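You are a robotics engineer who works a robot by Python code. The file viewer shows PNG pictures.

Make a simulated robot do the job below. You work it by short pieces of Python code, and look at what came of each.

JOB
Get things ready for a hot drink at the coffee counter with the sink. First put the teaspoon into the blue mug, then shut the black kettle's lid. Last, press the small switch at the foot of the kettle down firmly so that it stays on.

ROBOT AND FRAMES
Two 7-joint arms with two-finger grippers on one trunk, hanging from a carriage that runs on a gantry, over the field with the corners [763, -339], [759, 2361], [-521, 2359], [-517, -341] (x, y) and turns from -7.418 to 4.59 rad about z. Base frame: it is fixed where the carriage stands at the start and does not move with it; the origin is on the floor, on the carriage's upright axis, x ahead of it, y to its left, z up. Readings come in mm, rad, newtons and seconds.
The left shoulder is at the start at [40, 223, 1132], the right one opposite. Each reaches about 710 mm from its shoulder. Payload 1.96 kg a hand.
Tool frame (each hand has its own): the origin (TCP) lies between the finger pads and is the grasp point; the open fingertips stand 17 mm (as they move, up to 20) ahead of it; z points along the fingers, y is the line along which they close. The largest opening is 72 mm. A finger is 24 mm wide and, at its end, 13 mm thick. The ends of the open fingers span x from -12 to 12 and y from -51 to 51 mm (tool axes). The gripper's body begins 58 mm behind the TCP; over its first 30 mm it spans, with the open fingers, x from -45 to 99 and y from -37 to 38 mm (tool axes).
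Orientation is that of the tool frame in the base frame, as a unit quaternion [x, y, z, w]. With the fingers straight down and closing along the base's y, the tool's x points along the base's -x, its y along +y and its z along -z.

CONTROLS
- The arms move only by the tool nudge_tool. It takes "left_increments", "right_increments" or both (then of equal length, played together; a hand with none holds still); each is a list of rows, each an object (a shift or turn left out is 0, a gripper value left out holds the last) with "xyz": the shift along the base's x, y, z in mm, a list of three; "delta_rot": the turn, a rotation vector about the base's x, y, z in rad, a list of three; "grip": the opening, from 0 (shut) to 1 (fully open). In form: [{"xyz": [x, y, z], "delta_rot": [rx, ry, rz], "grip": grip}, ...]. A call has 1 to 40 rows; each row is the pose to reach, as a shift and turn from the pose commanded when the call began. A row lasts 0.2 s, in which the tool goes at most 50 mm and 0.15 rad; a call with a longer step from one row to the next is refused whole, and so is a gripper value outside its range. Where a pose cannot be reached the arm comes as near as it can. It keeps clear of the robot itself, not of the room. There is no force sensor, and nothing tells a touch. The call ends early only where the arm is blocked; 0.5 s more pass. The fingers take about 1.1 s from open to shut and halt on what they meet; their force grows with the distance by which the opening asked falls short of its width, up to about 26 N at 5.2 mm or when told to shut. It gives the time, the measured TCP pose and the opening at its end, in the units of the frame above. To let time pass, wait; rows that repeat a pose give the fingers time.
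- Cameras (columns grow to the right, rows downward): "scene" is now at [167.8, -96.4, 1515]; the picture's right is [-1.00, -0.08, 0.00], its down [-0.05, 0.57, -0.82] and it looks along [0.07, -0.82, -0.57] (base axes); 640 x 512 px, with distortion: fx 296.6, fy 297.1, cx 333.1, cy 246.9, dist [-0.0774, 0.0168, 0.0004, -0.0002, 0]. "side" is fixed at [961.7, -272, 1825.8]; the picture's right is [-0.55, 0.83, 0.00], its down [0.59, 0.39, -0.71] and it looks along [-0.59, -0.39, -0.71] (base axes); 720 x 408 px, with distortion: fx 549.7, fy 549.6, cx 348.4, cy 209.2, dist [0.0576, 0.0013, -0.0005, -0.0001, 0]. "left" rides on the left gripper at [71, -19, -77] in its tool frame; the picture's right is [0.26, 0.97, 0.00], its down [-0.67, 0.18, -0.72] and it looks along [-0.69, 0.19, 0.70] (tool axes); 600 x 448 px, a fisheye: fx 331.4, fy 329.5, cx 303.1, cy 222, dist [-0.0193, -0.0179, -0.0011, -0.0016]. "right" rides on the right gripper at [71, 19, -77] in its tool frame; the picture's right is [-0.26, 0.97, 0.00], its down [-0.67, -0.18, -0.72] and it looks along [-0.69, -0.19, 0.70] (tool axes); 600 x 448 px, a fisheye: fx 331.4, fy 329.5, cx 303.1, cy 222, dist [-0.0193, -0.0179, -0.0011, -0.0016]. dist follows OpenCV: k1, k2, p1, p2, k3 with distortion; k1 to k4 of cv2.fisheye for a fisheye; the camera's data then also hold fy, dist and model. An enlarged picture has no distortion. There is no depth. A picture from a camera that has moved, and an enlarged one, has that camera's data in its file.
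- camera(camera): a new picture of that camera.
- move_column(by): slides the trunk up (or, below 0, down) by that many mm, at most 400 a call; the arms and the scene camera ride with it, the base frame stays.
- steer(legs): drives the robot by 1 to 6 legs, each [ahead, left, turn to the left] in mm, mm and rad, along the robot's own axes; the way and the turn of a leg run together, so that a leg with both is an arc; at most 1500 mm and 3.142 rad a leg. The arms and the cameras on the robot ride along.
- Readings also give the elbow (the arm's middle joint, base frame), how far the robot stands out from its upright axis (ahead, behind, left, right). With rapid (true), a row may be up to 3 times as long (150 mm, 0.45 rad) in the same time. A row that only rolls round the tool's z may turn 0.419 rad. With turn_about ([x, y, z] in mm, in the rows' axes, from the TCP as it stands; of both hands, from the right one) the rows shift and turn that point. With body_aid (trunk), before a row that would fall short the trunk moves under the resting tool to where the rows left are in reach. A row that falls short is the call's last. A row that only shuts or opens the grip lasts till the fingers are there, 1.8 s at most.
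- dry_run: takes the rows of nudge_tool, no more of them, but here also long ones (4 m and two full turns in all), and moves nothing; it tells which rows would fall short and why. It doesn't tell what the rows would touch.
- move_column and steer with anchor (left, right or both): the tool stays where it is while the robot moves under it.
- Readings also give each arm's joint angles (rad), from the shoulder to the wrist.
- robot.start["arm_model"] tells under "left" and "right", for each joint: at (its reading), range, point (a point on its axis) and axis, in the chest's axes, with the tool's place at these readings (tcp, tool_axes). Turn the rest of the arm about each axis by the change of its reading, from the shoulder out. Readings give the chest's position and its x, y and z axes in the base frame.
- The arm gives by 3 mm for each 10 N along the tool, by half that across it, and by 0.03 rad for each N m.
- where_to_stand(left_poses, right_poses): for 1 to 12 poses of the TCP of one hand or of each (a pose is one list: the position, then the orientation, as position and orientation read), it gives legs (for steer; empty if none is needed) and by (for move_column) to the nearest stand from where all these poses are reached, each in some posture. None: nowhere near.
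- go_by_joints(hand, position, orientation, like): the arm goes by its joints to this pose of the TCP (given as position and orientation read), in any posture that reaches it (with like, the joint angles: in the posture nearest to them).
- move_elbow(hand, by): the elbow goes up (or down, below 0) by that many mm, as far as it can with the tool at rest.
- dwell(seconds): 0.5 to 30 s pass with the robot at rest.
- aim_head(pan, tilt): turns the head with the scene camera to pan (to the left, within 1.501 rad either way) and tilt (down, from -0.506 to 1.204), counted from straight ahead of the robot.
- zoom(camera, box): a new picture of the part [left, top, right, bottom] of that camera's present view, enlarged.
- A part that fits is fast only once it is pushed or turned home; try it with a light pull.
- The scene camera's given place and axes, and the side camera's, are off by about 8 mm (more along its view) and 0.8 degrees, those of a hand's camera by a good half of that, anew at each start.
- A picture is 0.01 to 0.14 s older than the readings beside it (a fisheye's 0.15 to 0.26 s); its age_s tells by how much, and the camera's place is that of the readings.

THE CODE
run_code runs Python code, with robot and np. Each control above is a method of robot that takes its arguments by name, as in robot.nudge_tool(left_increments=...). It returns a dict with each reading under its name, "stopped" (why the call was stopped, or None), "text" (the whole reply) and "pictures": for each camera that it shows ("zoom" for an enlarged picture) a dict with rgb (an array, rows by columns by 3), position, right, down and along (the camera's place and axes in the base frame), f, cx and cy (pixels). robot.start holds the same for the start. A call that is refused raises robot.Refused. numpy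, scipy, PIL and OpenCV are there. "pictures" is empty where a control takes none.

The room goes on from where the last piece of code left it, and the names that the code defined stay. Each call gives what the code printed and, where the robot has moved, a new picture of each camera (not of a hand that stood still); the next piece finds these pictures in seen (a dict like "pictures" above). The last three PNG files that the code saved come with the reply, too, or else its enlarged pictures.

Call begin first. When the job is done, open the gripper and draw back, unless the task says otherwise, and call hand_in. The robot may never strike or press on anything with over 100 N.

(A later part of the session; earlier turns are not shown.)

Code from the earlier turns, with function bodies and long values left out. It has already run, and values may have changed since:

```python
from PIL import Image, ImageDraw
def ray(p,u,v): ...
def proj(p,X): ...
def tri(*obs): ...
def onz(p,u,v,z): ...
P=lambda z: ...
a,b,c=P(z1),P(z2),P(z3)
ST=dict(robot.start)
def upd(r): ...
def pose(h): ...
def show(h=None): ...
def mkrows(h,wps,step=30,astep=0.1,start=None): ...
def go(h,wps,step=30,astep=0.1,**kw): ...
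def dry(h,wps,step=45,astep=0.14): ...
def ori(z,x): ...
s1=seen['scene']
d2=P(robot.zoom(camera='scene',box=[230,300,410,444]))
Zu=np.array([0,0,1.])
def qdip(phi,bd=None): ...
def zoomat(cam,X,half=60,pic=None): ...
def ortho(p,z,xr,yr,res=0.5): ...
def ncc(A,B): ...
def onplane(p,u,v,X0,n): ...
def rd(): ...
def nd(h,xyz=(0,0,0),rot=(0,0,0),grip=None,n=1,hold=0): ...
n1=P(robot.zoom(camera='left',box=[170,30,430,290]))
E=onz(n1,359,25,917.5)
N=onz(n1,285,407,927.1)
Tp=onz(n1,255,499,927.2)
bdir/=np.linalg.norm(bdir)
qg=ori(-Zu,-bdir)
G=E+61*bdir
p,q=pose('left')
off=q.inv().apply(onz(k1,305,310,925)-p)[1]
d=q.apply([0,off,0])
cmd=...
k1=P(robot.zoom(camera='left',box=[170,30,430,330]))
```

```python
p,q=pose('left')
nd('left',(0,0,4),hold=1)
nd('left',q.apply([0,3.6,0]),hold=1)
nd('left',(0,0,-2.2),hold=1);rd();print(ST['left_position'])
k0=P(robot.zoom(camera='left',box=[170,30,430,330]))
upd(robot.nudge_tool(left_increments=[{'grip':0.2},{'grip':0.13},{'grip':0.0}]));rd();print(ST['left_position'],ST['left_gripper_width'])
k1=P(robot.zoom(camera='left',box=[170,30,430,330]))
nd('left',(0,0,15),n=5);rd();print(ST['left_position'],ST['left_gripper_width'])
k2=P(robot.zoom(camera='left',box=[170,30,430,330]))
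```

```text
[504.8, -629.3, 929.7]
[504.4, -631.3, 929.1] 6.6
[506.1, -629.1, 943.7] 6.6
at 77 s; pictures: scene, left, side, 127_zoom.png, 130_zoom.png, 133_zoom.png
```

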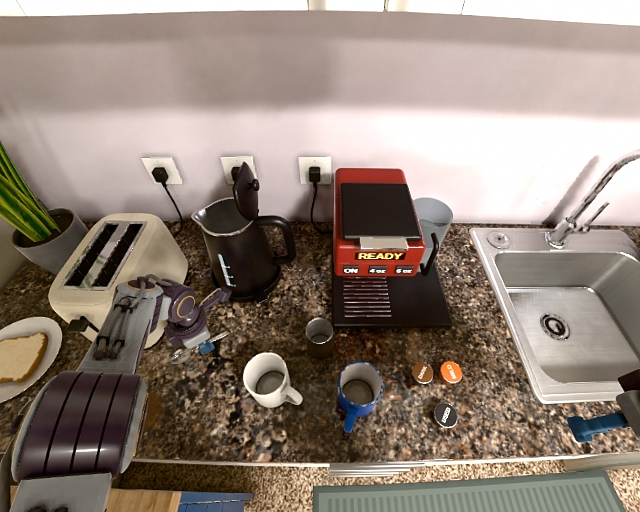

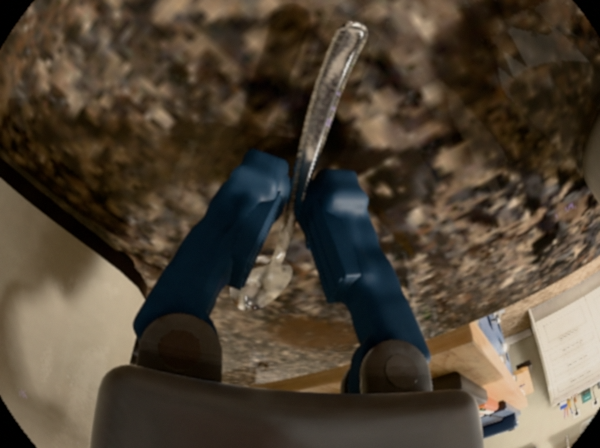

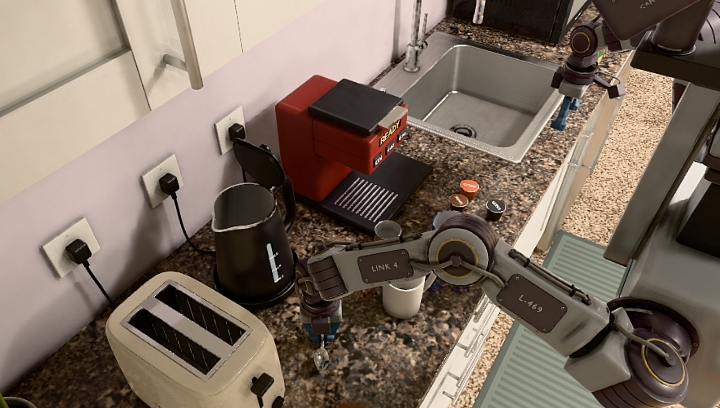

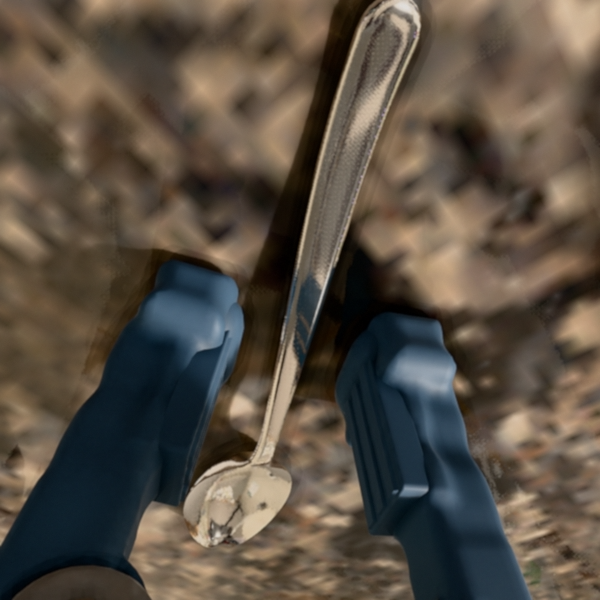

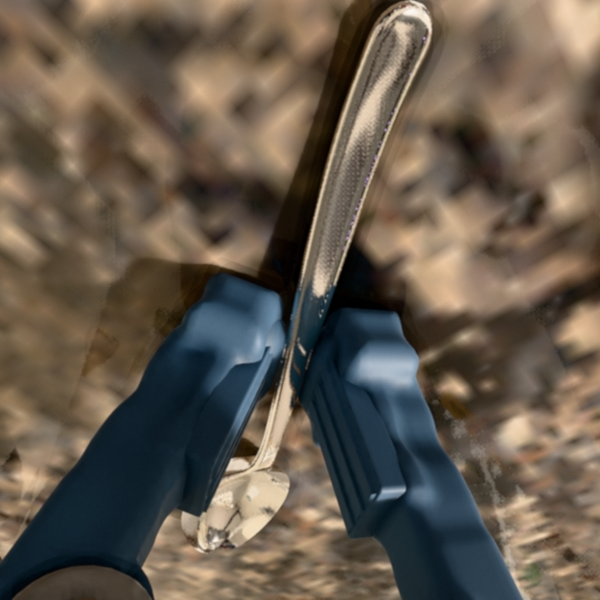

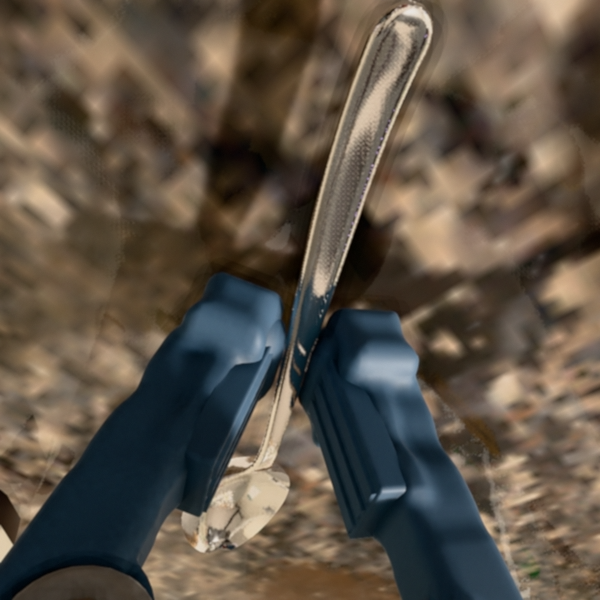

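```python
upd(robot.dwell(seconds=3));print(ST['left_gripper_width'])
k3=P(robot.zoom(camera='left',box=[170,30,430,330]))
if ST['left_gripper_width']>5.5:
    r=go('left',[([500,-625,980],qg),([480,-590,1090],qg)],step=10);rd();show('left')
k4=P(robot.zoom(camera='left',box=[170,30,430,330]))
```

```text
6.6
left [ 479.6 -591.2 1089.2] x [-0.81 -0.58  0.  ] z [-0.01  0.   -1.  ] w 6.6 J [2.416, -0.157, -0.461, 1.388, -0.796, -0.969, 2.62] elb [429.7, -358.1, 1359.9]
base [234.2, -127.3, -1.566] chest [233.4, -127.2, 1181.2] t 83.7 stopped None
at 84 s; pictures: scene, left, side, 136_zoom.png, 139_zoom.png
```

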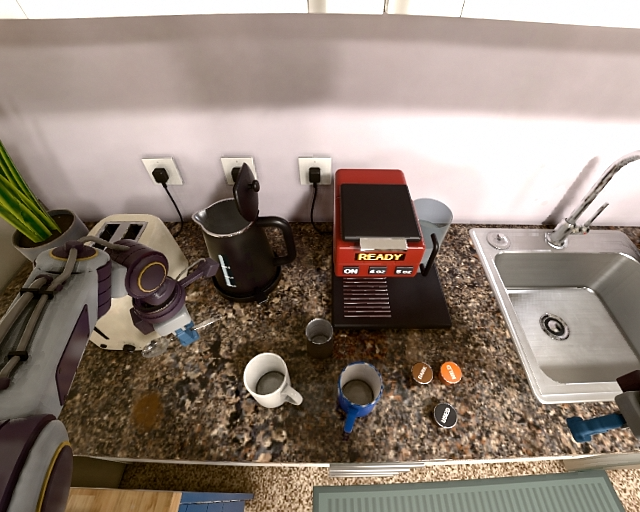

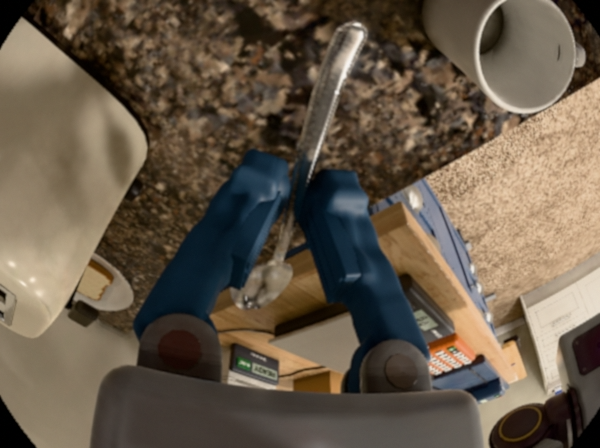

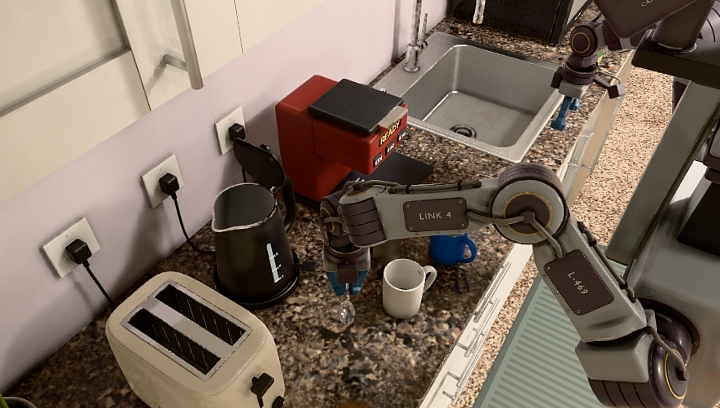

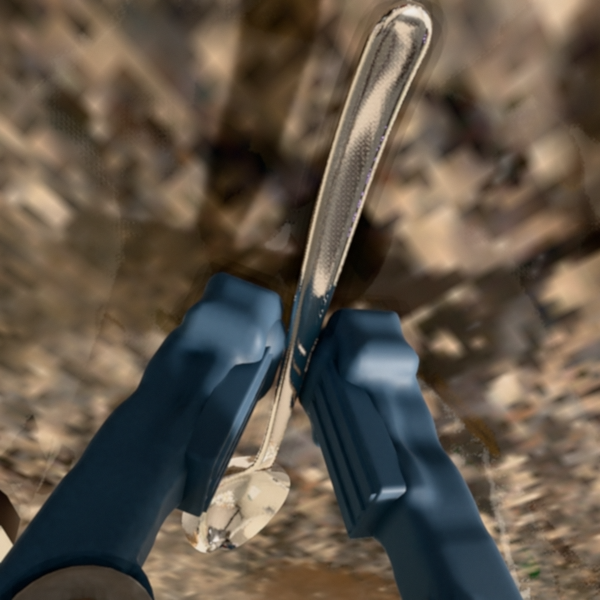

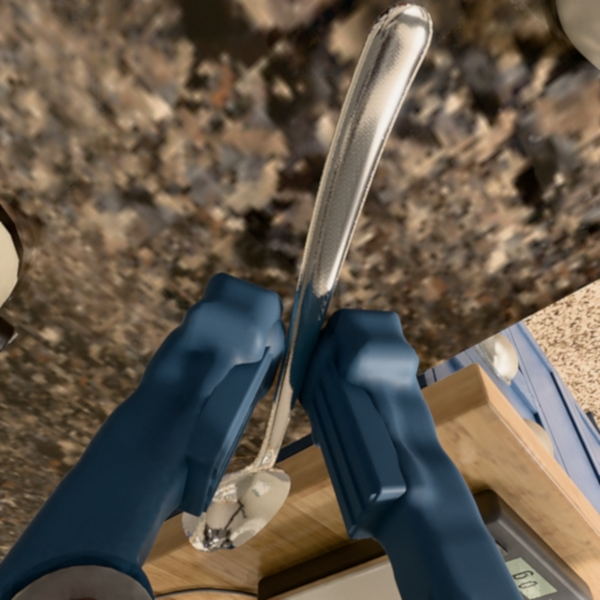

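```python
wps=[([400,-570,1130],qdip(0.35)),([280,-550,1135],qdip(0.85)),([187,-532,1125],qdip(1.22))]
dry('left',wps)
r=go('left',wps,step=14,astep=0.06);rd();show('left')
o1=P(robot.zoom(camera='left',box=[120,140,440,440]))
o2=P(robot.zoom(camera='side',box=[390,150,560,280]))
o3=P(robot.zoom(camera='scene',box=[290,330,430,450]))
```

```text
every row is in reach
left [ 186.  -531.3 1125.6] x [-0.28 -0.2   0.94] z [-0.76 -0.56 -0.34] w 6.6 J [2.656, -0.124, 0.326, 2.135, -0.634, 0.522, 2.51] elb [413.4, -312.0, 1398.6]
base [234.2, -127.3, -1.566] chest [233.4, -127.2, 1180.7] t 89.4 stopped None
at 89 s; pictures: scene, left, side, 144_zoom.png, 145_zoom.png, 146_zoom.png
```

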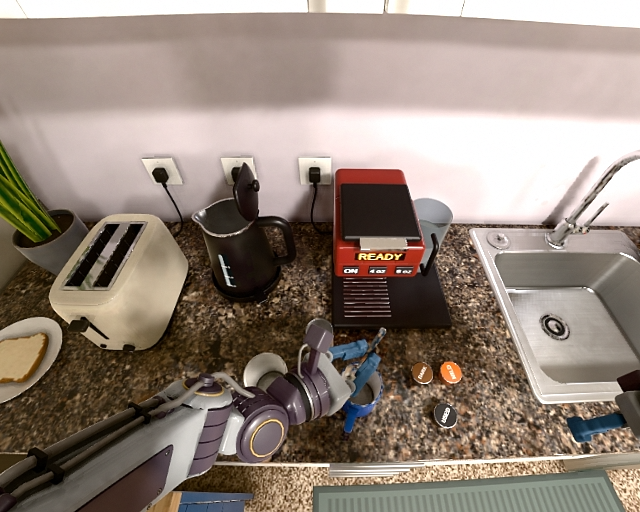

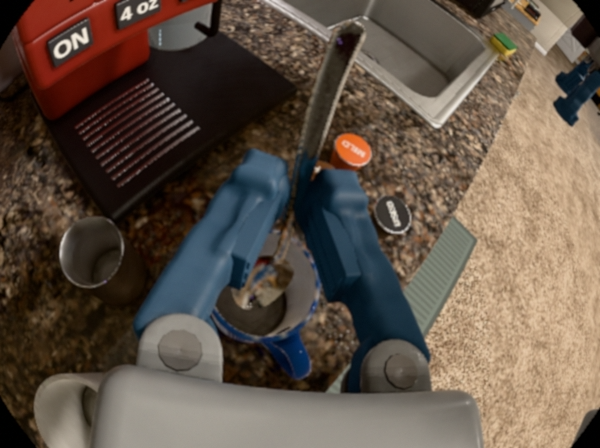

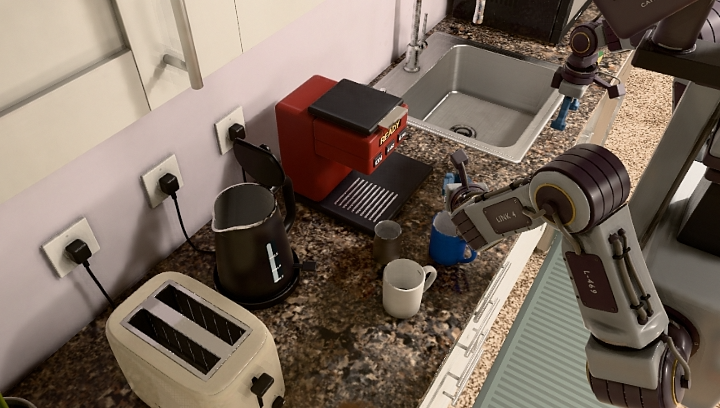

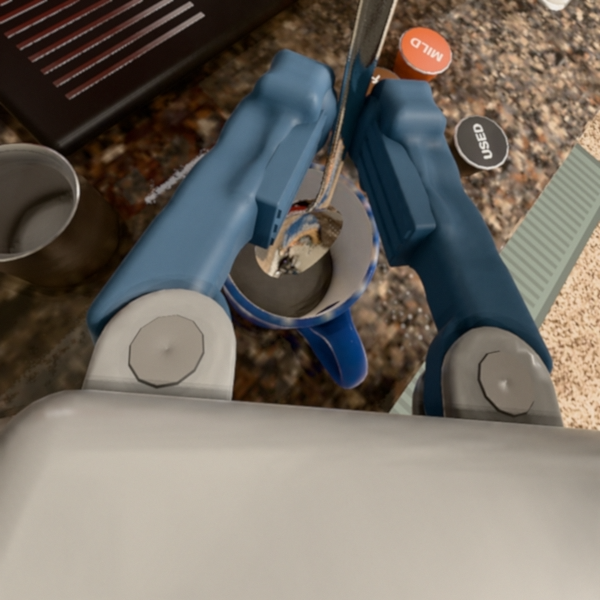

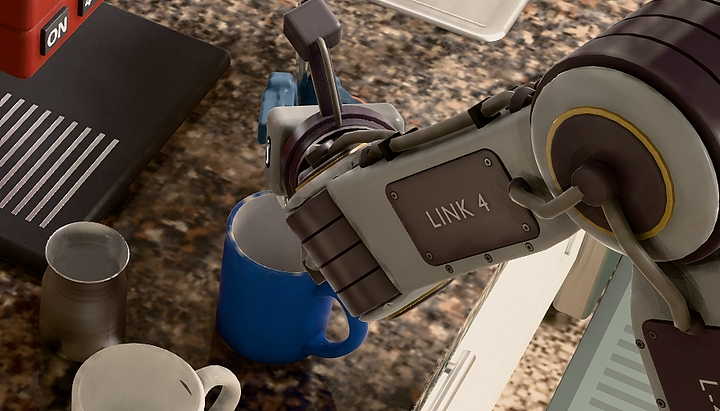

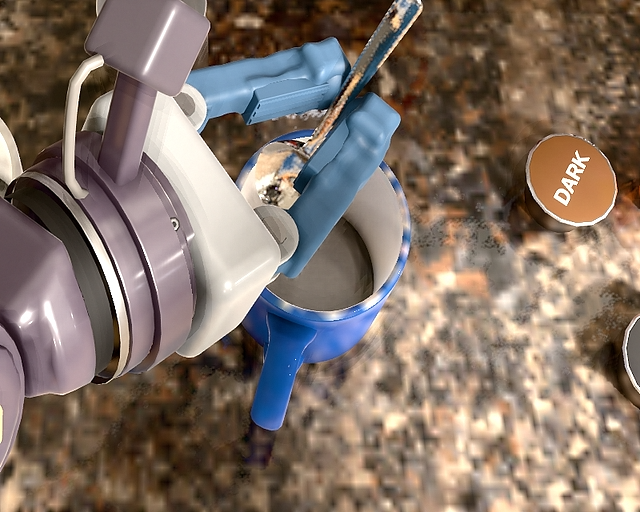

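```python
from scipy.optimize import least_squares
def fitc(p,pts,z):
    X=np.array([onz(p,u,v,z)[:2] for u,v in pts])
    s=least_squares(lambda c:np.linalg.norm(X-c[:2],axis=1)-c[2],[*X.mean(0),40]);return s.x.round(1),np.abs(s.fun).max().round(1)
for z in(995,1000,1005,1010):
    print(z,'hand',fitc(o1,[(225,293),(250,317),(295,328),(340,313),(370,280),(381,245),(372,205)],z),
      'scene',fitc(d2,[(461,211),(384,285),(538,300),(460,372),(405,348),(517,352),(515,235),(405,234)],z),
      'side',fitc(b,[(452,71),(418,94),(488,99),(453,121),(428,112),(478,114)],z))
p,q=pose('left');print(q.apply([-75,0,9])+p,q.apply([0,0,11])+p)
```

```text
995 hand (array([ 179.4, -534. ,   43.2]), np.float64(0.5)) scene (array([ 185.1, -532.9,   39.8]), np.float64(1.1)) side (array([ 181.9, -534.1,   40.3]), np.float64(1.2))
1000 hand (array([ 180.6, -533.7,   42.3]), np.float64(0.4)) scene (array([ 185.5, -531.5,   39.4]), np.float64(1.1)) side (array([ 186.6, -532.6,   40. ]), np.float64(1.2))
1005 hand (array([ 181.9, -533.4,   41.3]), np.float64(0.5)) scene (array([ 186. , -530. ,   39.1]), np.float64(1.1)) side (array([ 191.3, -530.9,   39.8]), np.float64(1.2))
1010 hand (array([ 183.2, -533.1,   40.4]), np.float64(0.5)) scene (array([ 186.4, -528.5,   38.7]), np.float64(1.1)) side (array([ 195.9, -529.4,   39.5]), np.float64(1.2))
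[ 200.03992127 -521.11494895 1052.08030641] [ 177.67981173 -537.42050292 1121.81662701]
at 89 s; pictures: none, as the robot has not moved
```

```python
qp=qdip(1.22)
r=go('left',[([182,-534.5,1100],qp),([182,-534.5,1030],qp)],step=10);rd();show('left')
o1=P(robot.zoom(camera='left',box=[120,100,460,440]))
o2=P(robot.zoom(camera='side',box=[390,180,530,285]))
o3=P(robot.zoom(camera='scene',box=[290,330,430,450]))
```

```text
left [ 183.4 -535.9 1029.4] x [-0.28 -0.2   0.94] z [-0.76 -0.55 -0.34] w 6.6 J [2.269, -0.173, 0.253, 2.033, -0.782, 0.689, 2.224] elb [404.8, -379.3, 1323.6]
base [234.2, -127.3, -1.566] chest [232.5, -127.7, 1181.3] t 92.4 stopped None
at 92 s; pictures: scene, left, side, 150_zoom.png, 151_zoom.png, 152_zoom.png
```

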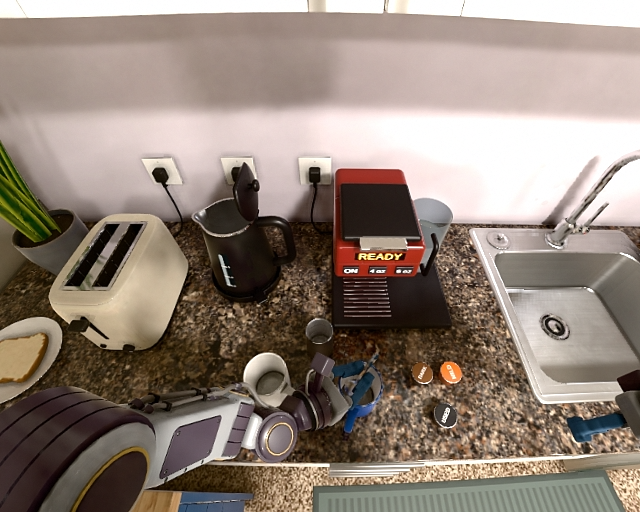

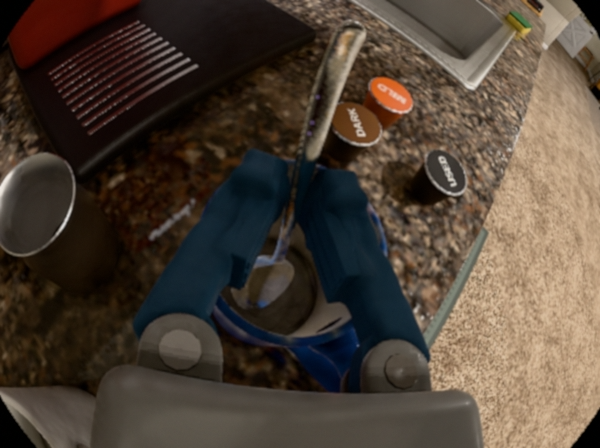

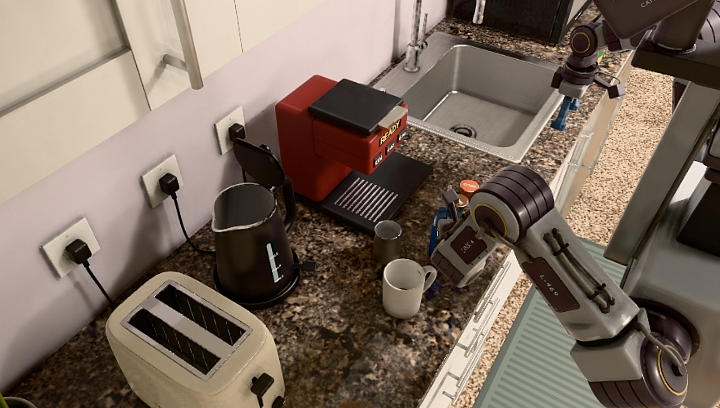

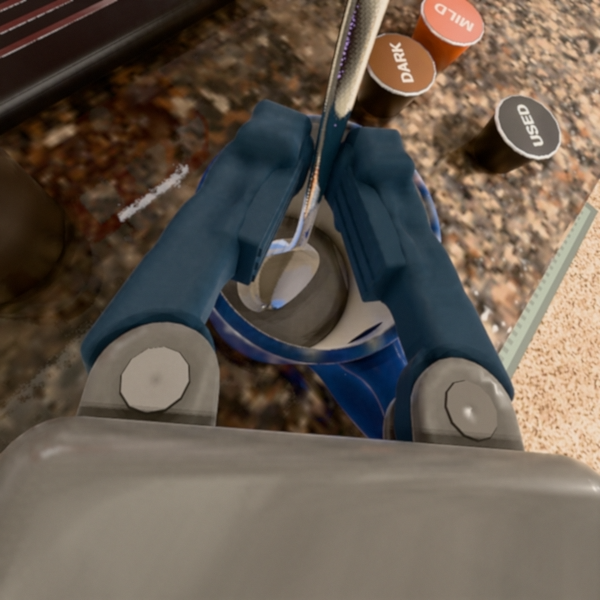

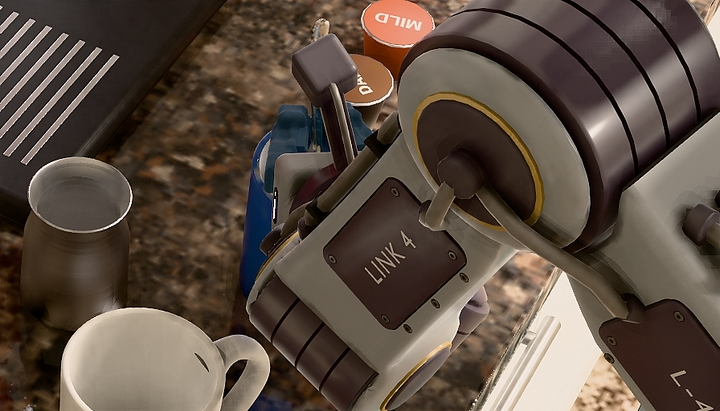

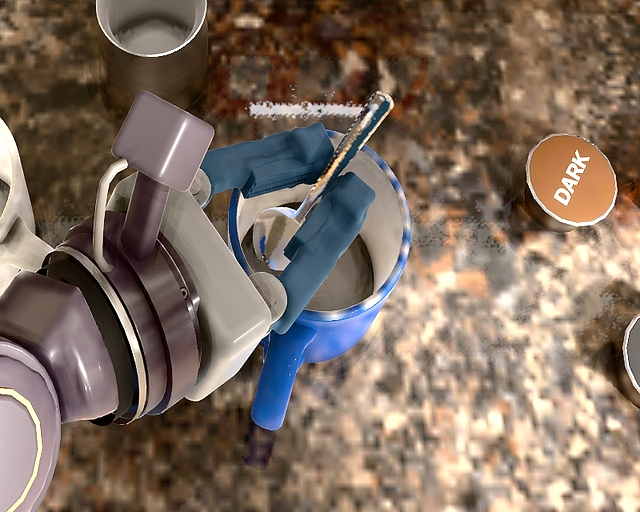

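```python
for z in(995,1000,1005,1010):
    print(z,fitc(o1,[(215,312),(245,340),(305,362),(360,352),(393,333),(442,235),(424,183),(199,185),(315,114)],z))
```

```text
995 (array([ 177.7, -530.9,   42.6]), np.float64(1.4))
1000 (array([ 179.9, -530.5,   40.9]), np.float64(1.3))
1005 (array([ 182. , -530.2,   39.2]), np.float64(1.3))
1010 (array([ 184.1, -529.9,   37.6]), np.float64(1.2))
at 92 s; pictures: none, as the robot has not moved
```

```python
nd('left',(-3,2.5,-15),n=4,hold=1);rd();show('left')
o0=P(robot.zoom(camera='scene',box=[290,330,430,450]))
upd(robot.nudge_tool(left_increments=[{'grip':0.05},{'grip':0.08},{'grip':0.1},{'grip':0.12},{'grip':0.15},{'grip':0.2},{'grip':0.28}]));upd(robot.dwell(seconds=1));show('left')
o1=P(robot.zoom(camera='left',box=[120,40,500,420]))
o3=P(robot.zoom(camera='scene',box=[290,330,430,450]))
```

```text
left [ 181.1 -533.5 1014.7] x [-0.28 -0.2   0.94] z [-0.77 -0.54 -0.34] w 6.6 J [2.183, -0.129, 0.284, 2.009, -0.768, 0.689, 2.14] elb [412.2, -391.8, 1308.7]
base [234.2, -127.3, -1.566] chest [232.3, -126.9, 1181.9] t 94.2 stopped None
left [ 181.1 -533.5 1014.6] x [-0.28 -0.2   0.94] z [-0.77 -0.54 -0.34] w 20.1 J [2.183, -0.129, 0.284, 2.009, -0.768, 0.689, 2.14] elb [412.2, -391.8, 1308.7]
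base [234.2, -127.3, -1.566] chest [232.3, -127.0, 1181.9] t 97.4 stopped None
at 97 s; pictures: scene, left, side, 156_zoom.png, 159_zoom.png, 160_zoom.png
```

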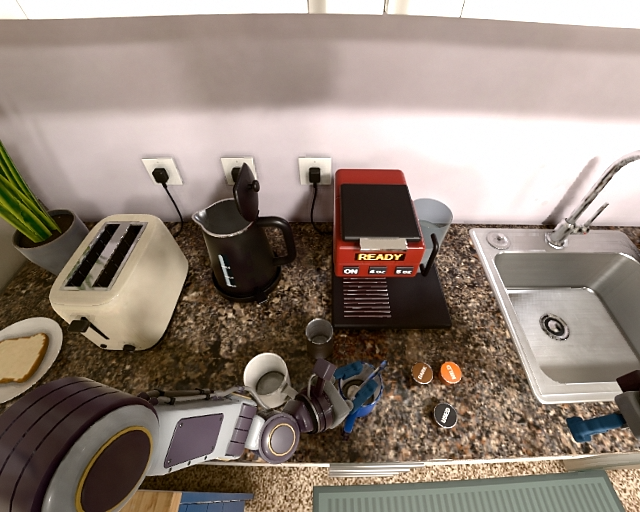

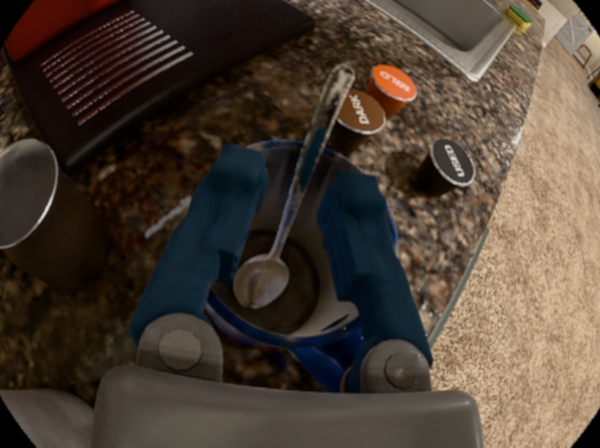

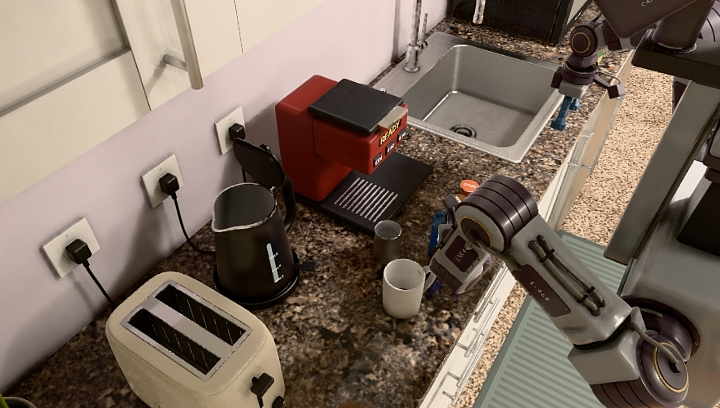

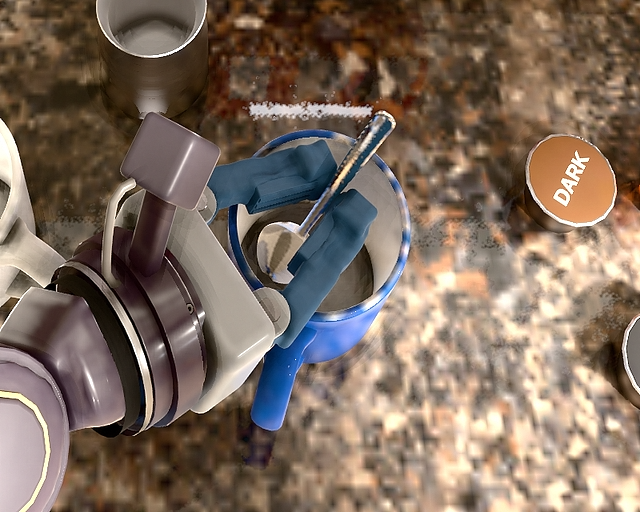

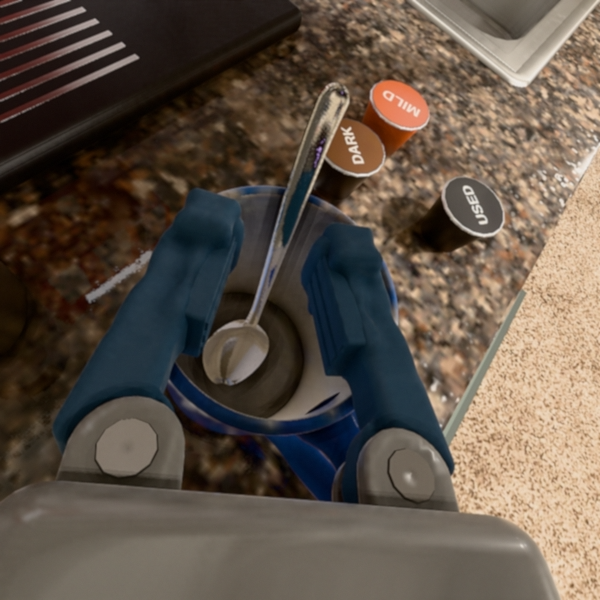

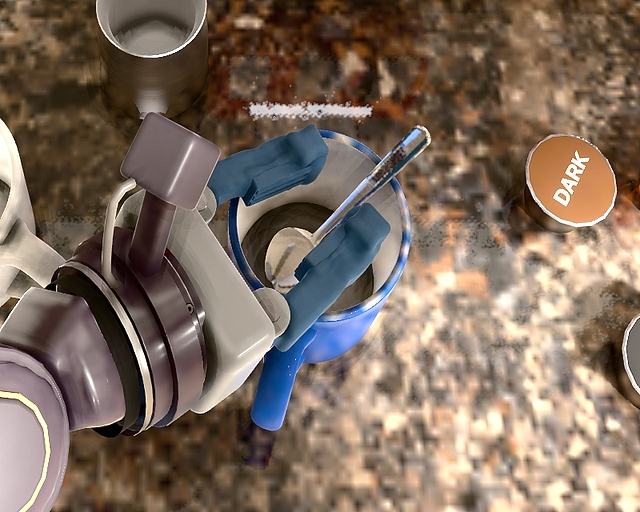

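```python
r=go('left',[([186,-530,1050],qp),([200,-520,1130],qp),([330,-480,1180],qp)],step=15);rd();show('left')
u1=P(robot.zoom(camera='scene',box=[180,150,310,254]))
u2=P(robot.zoom(camera='side',box=[180,125,340,245]))
u3=P(robot.zoom(camera='side',box=[400,185,510,275]))
```

```text
left [ 327.  -480.5 1180. ] x [-0.28 -0.2   0.94] z [-0.76 -0.55 -0.34] w 20.1 J [2.955, 0.906, 0.325, 2.477, -0.08, 0.056, 2.07] elb [651.9, -222.6, 1342.5]
base [234.2, -127.3, -1.566] chest [232.3, -127.0, 1181.6] t 102.3 stopped None
at 102 s; pictures: scene, left, side, 164_zoom.png, 165_zoom.png, 166_zoom.png
```

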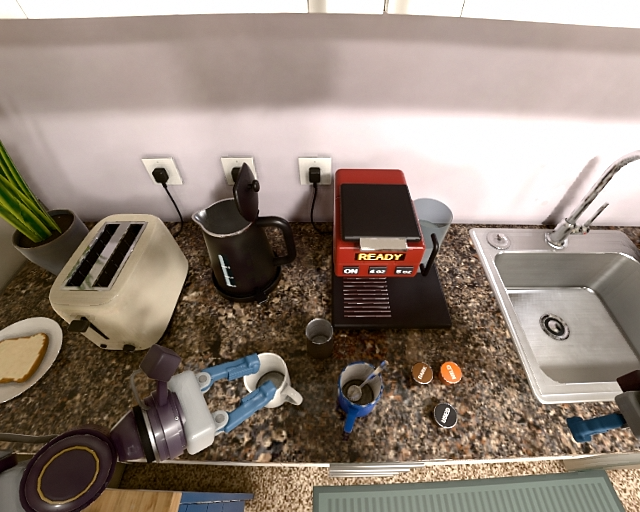

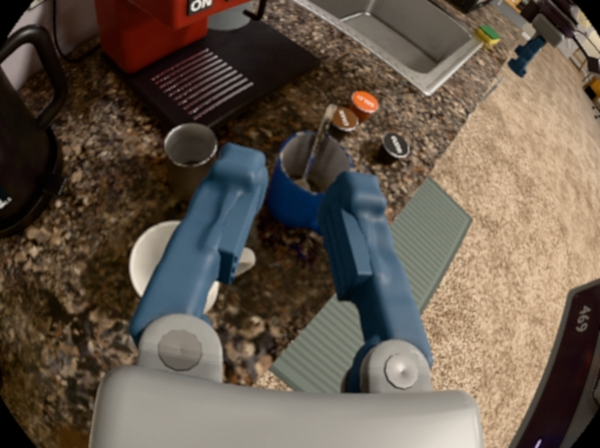

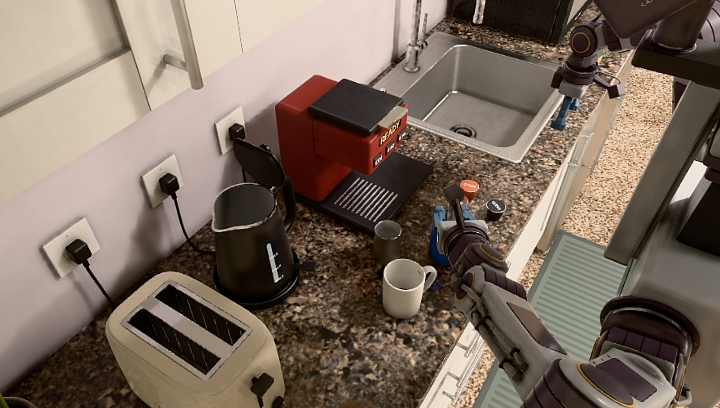

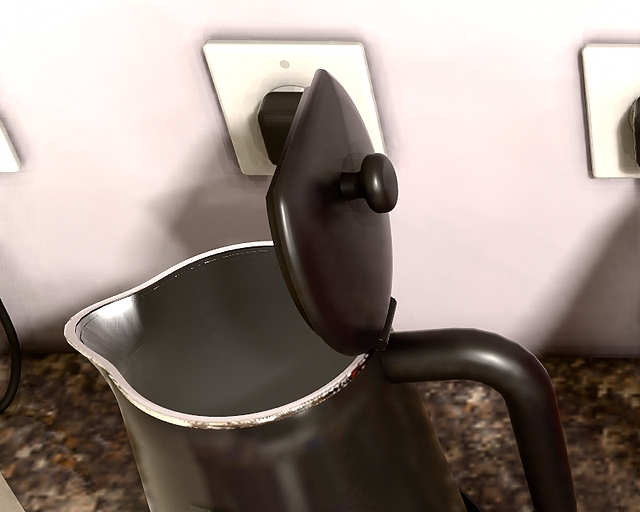

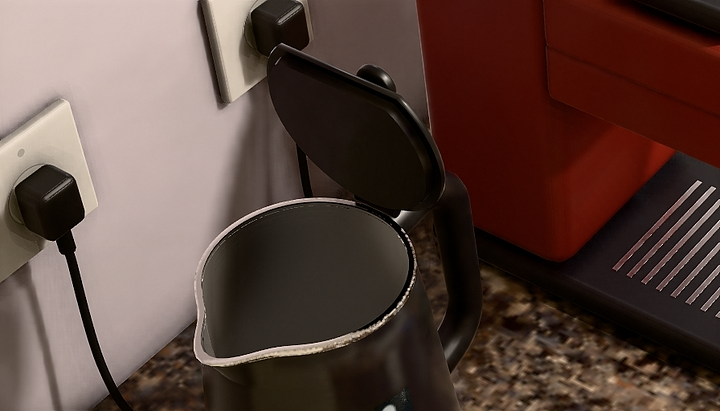

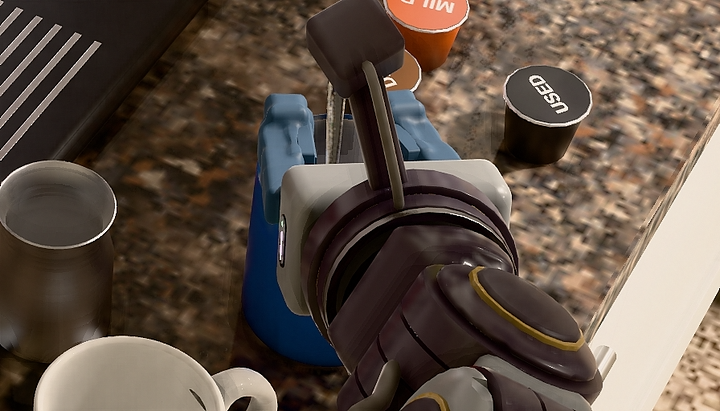

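```python
for z in(1110,1115,1120):
    print(z,fitc(u1,[(160,278),(205,255),(250,241),(165,423),(215,430),(270,423),(320,403),(360,372)],z),fitc(u2,[(200,262),(240,217),(300,198),(350,200),(405,235),(418,270),(395,315),(340,345)],z),onz(u1,65,330,z),onz(u2,200,362,z))
print('knob',tri((u1,380,183),(u2,373,82)))
print('hinge ends',onz(u1,383,345,1120),onz(u1,394,302,1120))
print('handle top',onz(u1,480,345,1110), tri((u1,535,385),(u2,455,200)))
# lid outline on the plane through the hinge
for x in (410,415,420):
    print(x,[onplane(u1,u,v,np.array([x,0,0.]),np.array([1.,0,0])).round() for u,v in[(321,69),(270,195),(285,275),(350,355)]],[onplane(u2,u,v,np.array([x,0,0.]),np.array([1.,0,0])).round() for u,v in[(281,46),(395,100),(440,180),(268,85),(310,160)]])
```

```text
1110 (array([ 460.5, -840.4,   61.9]), np.float64(1.6)) (array([ 459.2, -838.8,   60.3]), np.float64(1.6)) [ 543.3 -839.5 1110. ] [ 540.2 -840.  1110. ]
1115 (array([ 457.8, -835. ,   61.2]), np.float64(1.6)) (array([ 462.7, -834.8,   59.9]), np.float64(1.6)) [ 539.7 -834.1 1115. ] [ 543.2 -836.  1115. ]
1120 (array([ 455.3, -829.6,   60.4]), np.float64(1.5)) (array([ 466.3, -830.9,   59.5]), np.float64(1.6)) [ 536.1 -828.7 1120. ] [ 546.1 -832.  1120. ]
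knob (array([ 386.1, -841.2, 1190.7]), [0.5, 0.5])
hinge ends [ 394.9 -819.8 1120. ] [ 395.  -847.7 1120. ]
handle top [ 355.7 -830.6 1110. ] (array([ 336.6, -837.9, 1073.8]), [2.8, 2.8])
410 [array([ 410., -875., 1222.]), array([ 410., -788., 1225.]), array([ 410., -779., 1195.]), array([ 410., -818., 1115.])] [array([ 410., -881., 1214.]), array([ 410., -804., 1212.]), array([ 410., -779., 1170.]), array([ 410., -897., 1181.]), array([ 410., -874., 1138.])]
415 [array([ 415., -889., 1212.]), array([ 415., -800., 1216.]), array([ 415., -790., 1185.]), array([ 415., -831., 1103.])] [array([ 415., -876., 1219.]), array([ 415., -799., 1218.]), array([ 415., -774., 1175.]), array([ 415., -891., 1186.]), array([ 415., -869., 1144.])]
420 [array([ 420., -903., 1203.]), array([ 420., -811., 1207.]), array([ 420., -802., 1175.]), array([ 420., -844., 1091.])] [array([ 420., -870., 1225.]), array([ 420., -794., 1223.]), array([ 420., -770., 1181.]), array([ 420., -886., 1192.]), array([ 420., -863., 1150.])]
at 102 s; pictures: none, as the robot has not moved
```

```python
r=upd(robot.steer(legs=[[100,0,0]]));rd();show()
def qfw(dn,yaw=0.0):
    f=np.array([np.sin(yaw),-np.cos(yaw),0])
    return ori(f*np.cos(dn)-Zu*np.sin(dn),Zu)
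ql=qfw(0.6)
dry('left',[([350,-680,1250],ql),([355,-825,1215],ql),([420,-825,1215],ql),([465,-825,1165],ql)],step=60,astep=0.3)
```

```text
left [ 329.3 -580.8 1179.1] x [-0.28 -0.2   0.94] z [-0.76 -0.55 -0.34] w 20.1 J [2.955, 0.906, 0.325, 2.477, -0.08, 0.056, 2.07] elb [655.7, -321.0, 1341.7]
right [-143.5 -530.4 1131.7] x [-0.01  1.    0.  ] z [ 0.  0. -1.] w 71.9 J [2.868, -0.112, -0.796, 2.021, -0.478, -0.948, -0.365] elb [23.5, -357.2, 1430.7]
base [233.1, -224.4, -1.56] chest [232.4, -226.1, 1181.6] t 104.2 stopped None
every row is in reach
at 104 s; pictures: scene, right, left, side
```

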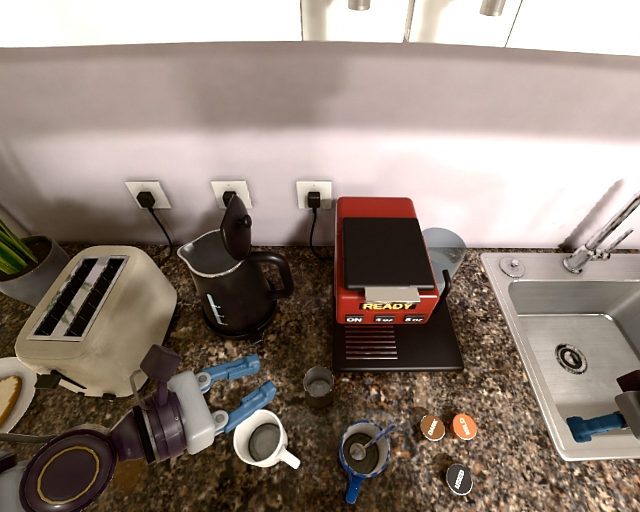

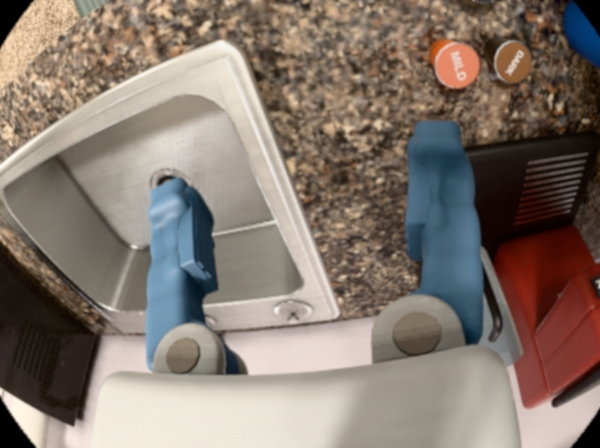

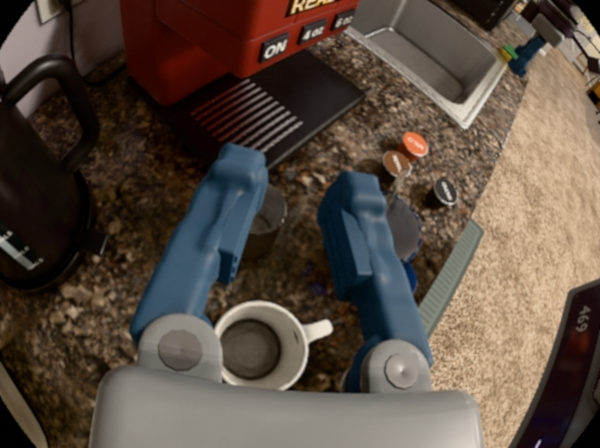

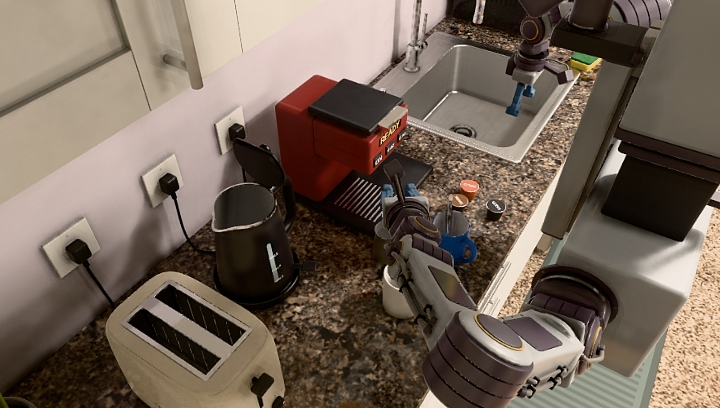

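```python
s2=seen['scene']
print('cabinet edge',tri((s1,308,13),(s2,302,41)),tri((s1,383,14),(s2,407,42)))
r=go('left',[([350,-680,1235],ql,0.0)],step=20,astep=0.08);rd();show('left')
v0=robot.camera(camera='left')['pictures']['left']
r=go('left',[([345,-770,1235],ql,0.0)],step=15);rd();show('left')
v1=P(robot.zoom(camera='left',box=[20,0,400,380]))
```

```text
cabinet edge (array([ 258. , -708.9, 1488.5]), [0.1, 0.1]) (array([ 190.2, -689. , 1492.1]), [1.1, 1.1])
left [ 350.2 -678.4 1235.3] x [-0.   -0.56  0.83] z [-0.01 -0.83 -0.56] w 0.0 J [2.41, 0.469, 1.435, 1.92, 1.412, 0.176, 3.007] elb [550.0, -431.1, 1360.7]
base [233.1, -224.5, -1.56] chest [232.4, -226.2, 1181.6] t 107.9 stopped None
left [ 346.2 -769.8 1235.6] x [ 0.   -0.56  0.83] z [-0.   -0.83 -0.56] w 0.0 J [2.353, 0.314, 1.22, 1.477, 1.141, 0.14, 2.731] elb [510.7, -452.1, 1354.7]
base [233.1, -224.5, -1.56] chest [232.4, -226.2, 1181.7] t 110.3 stopped None
at 110 s; pictures: scene, left, side, 177_zoom.png
```

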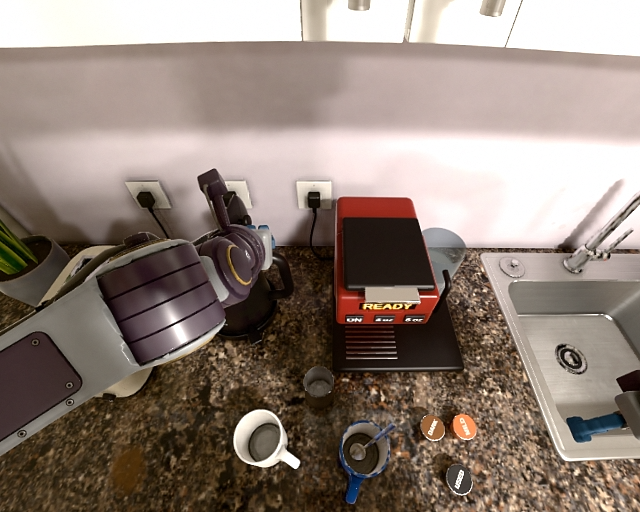

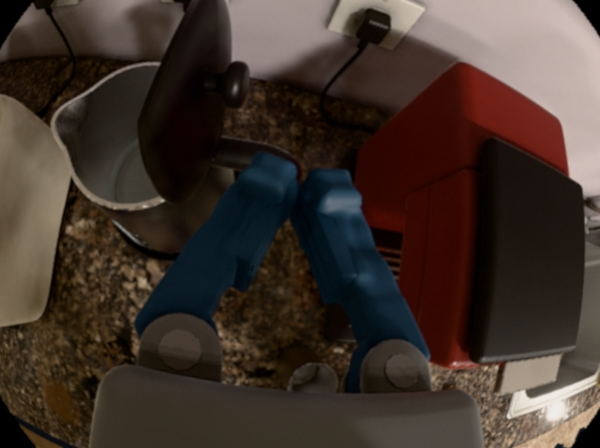

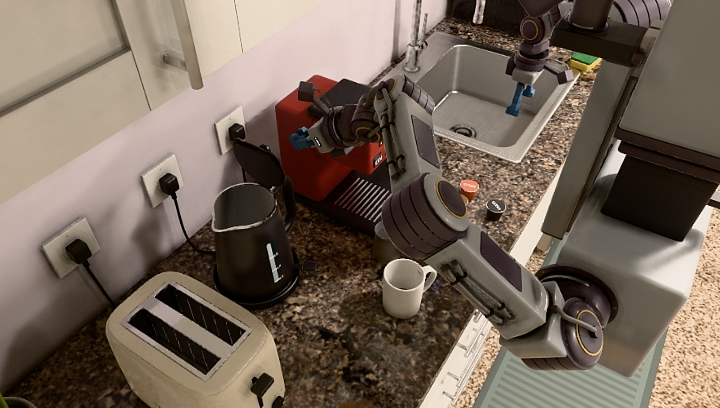

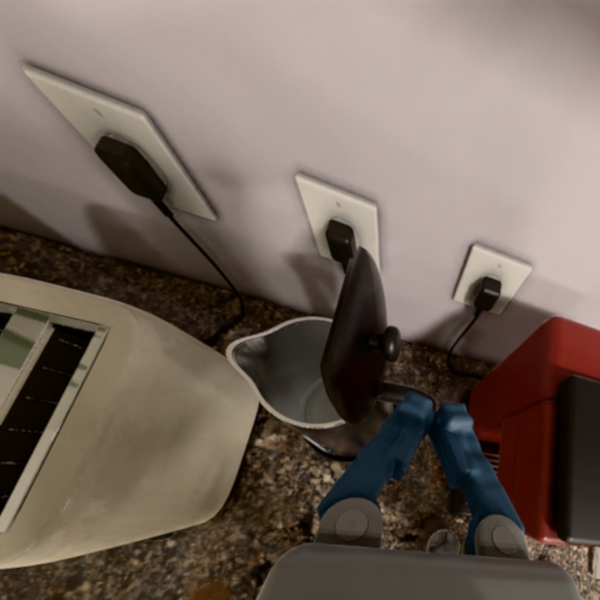

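```python
v2=seen['left']
print('knob',tri((v2,237,85),(u1,380,183),(u2,373,82)),tri((v2,237,85),(u2,373,82)))
for z in(1110,1115,1120,1125):
    print(z,fitc(v2,[(100,80),(130,66),(155,62),(73,180),(95,202),(125,210),(160,205)],z),onz(v2,51,122,z))
for y in (-833,-838,-843): print(y,onplane(v2,237,85,np.array([0,y,0.]),np.array([0,1.,0])).round(1),onplane(v2,249,85,np.array([0,y,0.]),np.array([0,1.,0])).round(1),onplane(v2,158,68,np.array([0,y,0.]),np.array([0,1.,0])).round(1))
Image.fromarray(v0['rgb']).save('v0.png')
v3=P(robot.zoom(camera='left',box=[100,0,330,230]))
```

```text
knob (array([ 383.9, -841.7, 1189.5]), [3.4, 2.5, 1.4]) (array([ 381.3, -844.6, 1185.6]), [1.4, 1.4])
1110 (array([ 457.6, -838.2,   63.9]), np.float64(1.2)) [ 543.2 -834.6 1110. ]
1115 (array([ 455.6, -836.2,   62.5]), np.float64(1.2)) [ 539.3 -832.6 1115. ]
1120 (array([ 453.5, -834.2,   61.1]), np.float64(1.1)) [ 535.4 -830.7 1120. ]
1125 (array([ 451.5, -832.2,   59.7]), np.float64(1.1)) [ 531.5 -828.8 1125. ]
-833 [ 379.2 -833.  1201.4] [ 373.5 -833.  1203.5] [ 419.3 -833.  1205.9]
-838 [ 380.1 -838.  1193.5] [ 374.  -838.  1195.7] [ 422.5 -838.  1198.3]
-843 [ 380.9 -843.  1185.5] [ 374.5 -843.  1187.9] [ 425.6 -843.  1190.6]
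at 110 s; pictures: v0.png
```

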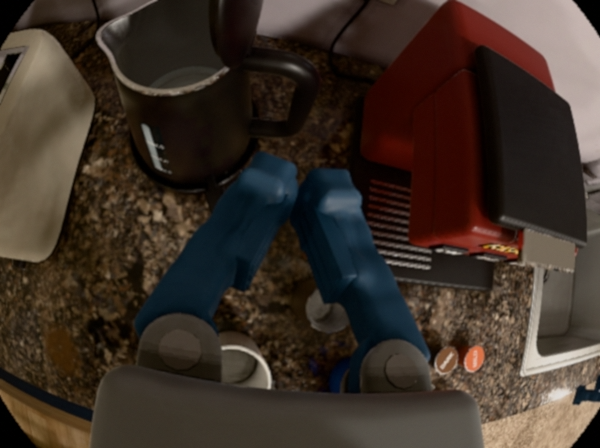

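```python
Hn=np.array([390,-838,1123.])
def tcp_arc(deg,rad=69):
    t=np.radians(deg);return Hn+rad*np.array([np.cos(t),0,np.sin(t)])-np.array([19,-12,-17])
print(tcp_arc(112),tcp_arc(70),tcp_arc(25))
dry('left',[([338,-826,1210],ql)]+[(tcp_arc(d),ql) for d in range(110,20,-10)])
r=go('left',[([338,-826,1210],ql),(tcp_arc(112),ql)],step=10);rd();show('left')
w0=robot.camera(camera='left')['pictures']['left'];Image.fromarray(w0['rgb']).save('w0.png')
r=go('left',[(tcp_arc(d),ql) for d in range(108,70,-4)],step=10);rd();show('left')
w1=P(robot.zoom(camera='side',box=[180,125,340,245]));Image.fromarray(w1['rgb']).save('w1.png')
```

```text
[ 345.15214505 -826.         1203.97568597] [ 394.59938989 -826.         1204.83879083] [ 433.53523731 -826.         1169.16066006]
every row is in reach
left [ 343.7 -827.  1202.9] x [-0.   -0.56  0.83] z [ 0.01 -0.83 -0.56] w 0.0 J [2.213, 0.201, 1.136, 1.197, 0.995, 0.127, 2.592] elb [485.3, -480.8, 1327.8]
base [233.1, -224.5, -1.56] chest [232.4, -226.2, 1181.7] t 112.9 stopped None
left [ 391.2 -826.8 1206.8] x [ 0.01 -0.56  0.83] z [ 0.   -0.83 -0.56] w 0.0 J [2.238, 0.351, 1.121, 1.281, 0.956, 0.122, 2.527] elb [525.0, -471.2, 1325.5]
base [233.1, -224.5, -1.56] chest [232.4, -226.2, 1181.7] t 115.8 stopped None
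at 116 s; pictures: scene, left, side, w0.png, w1.png
```

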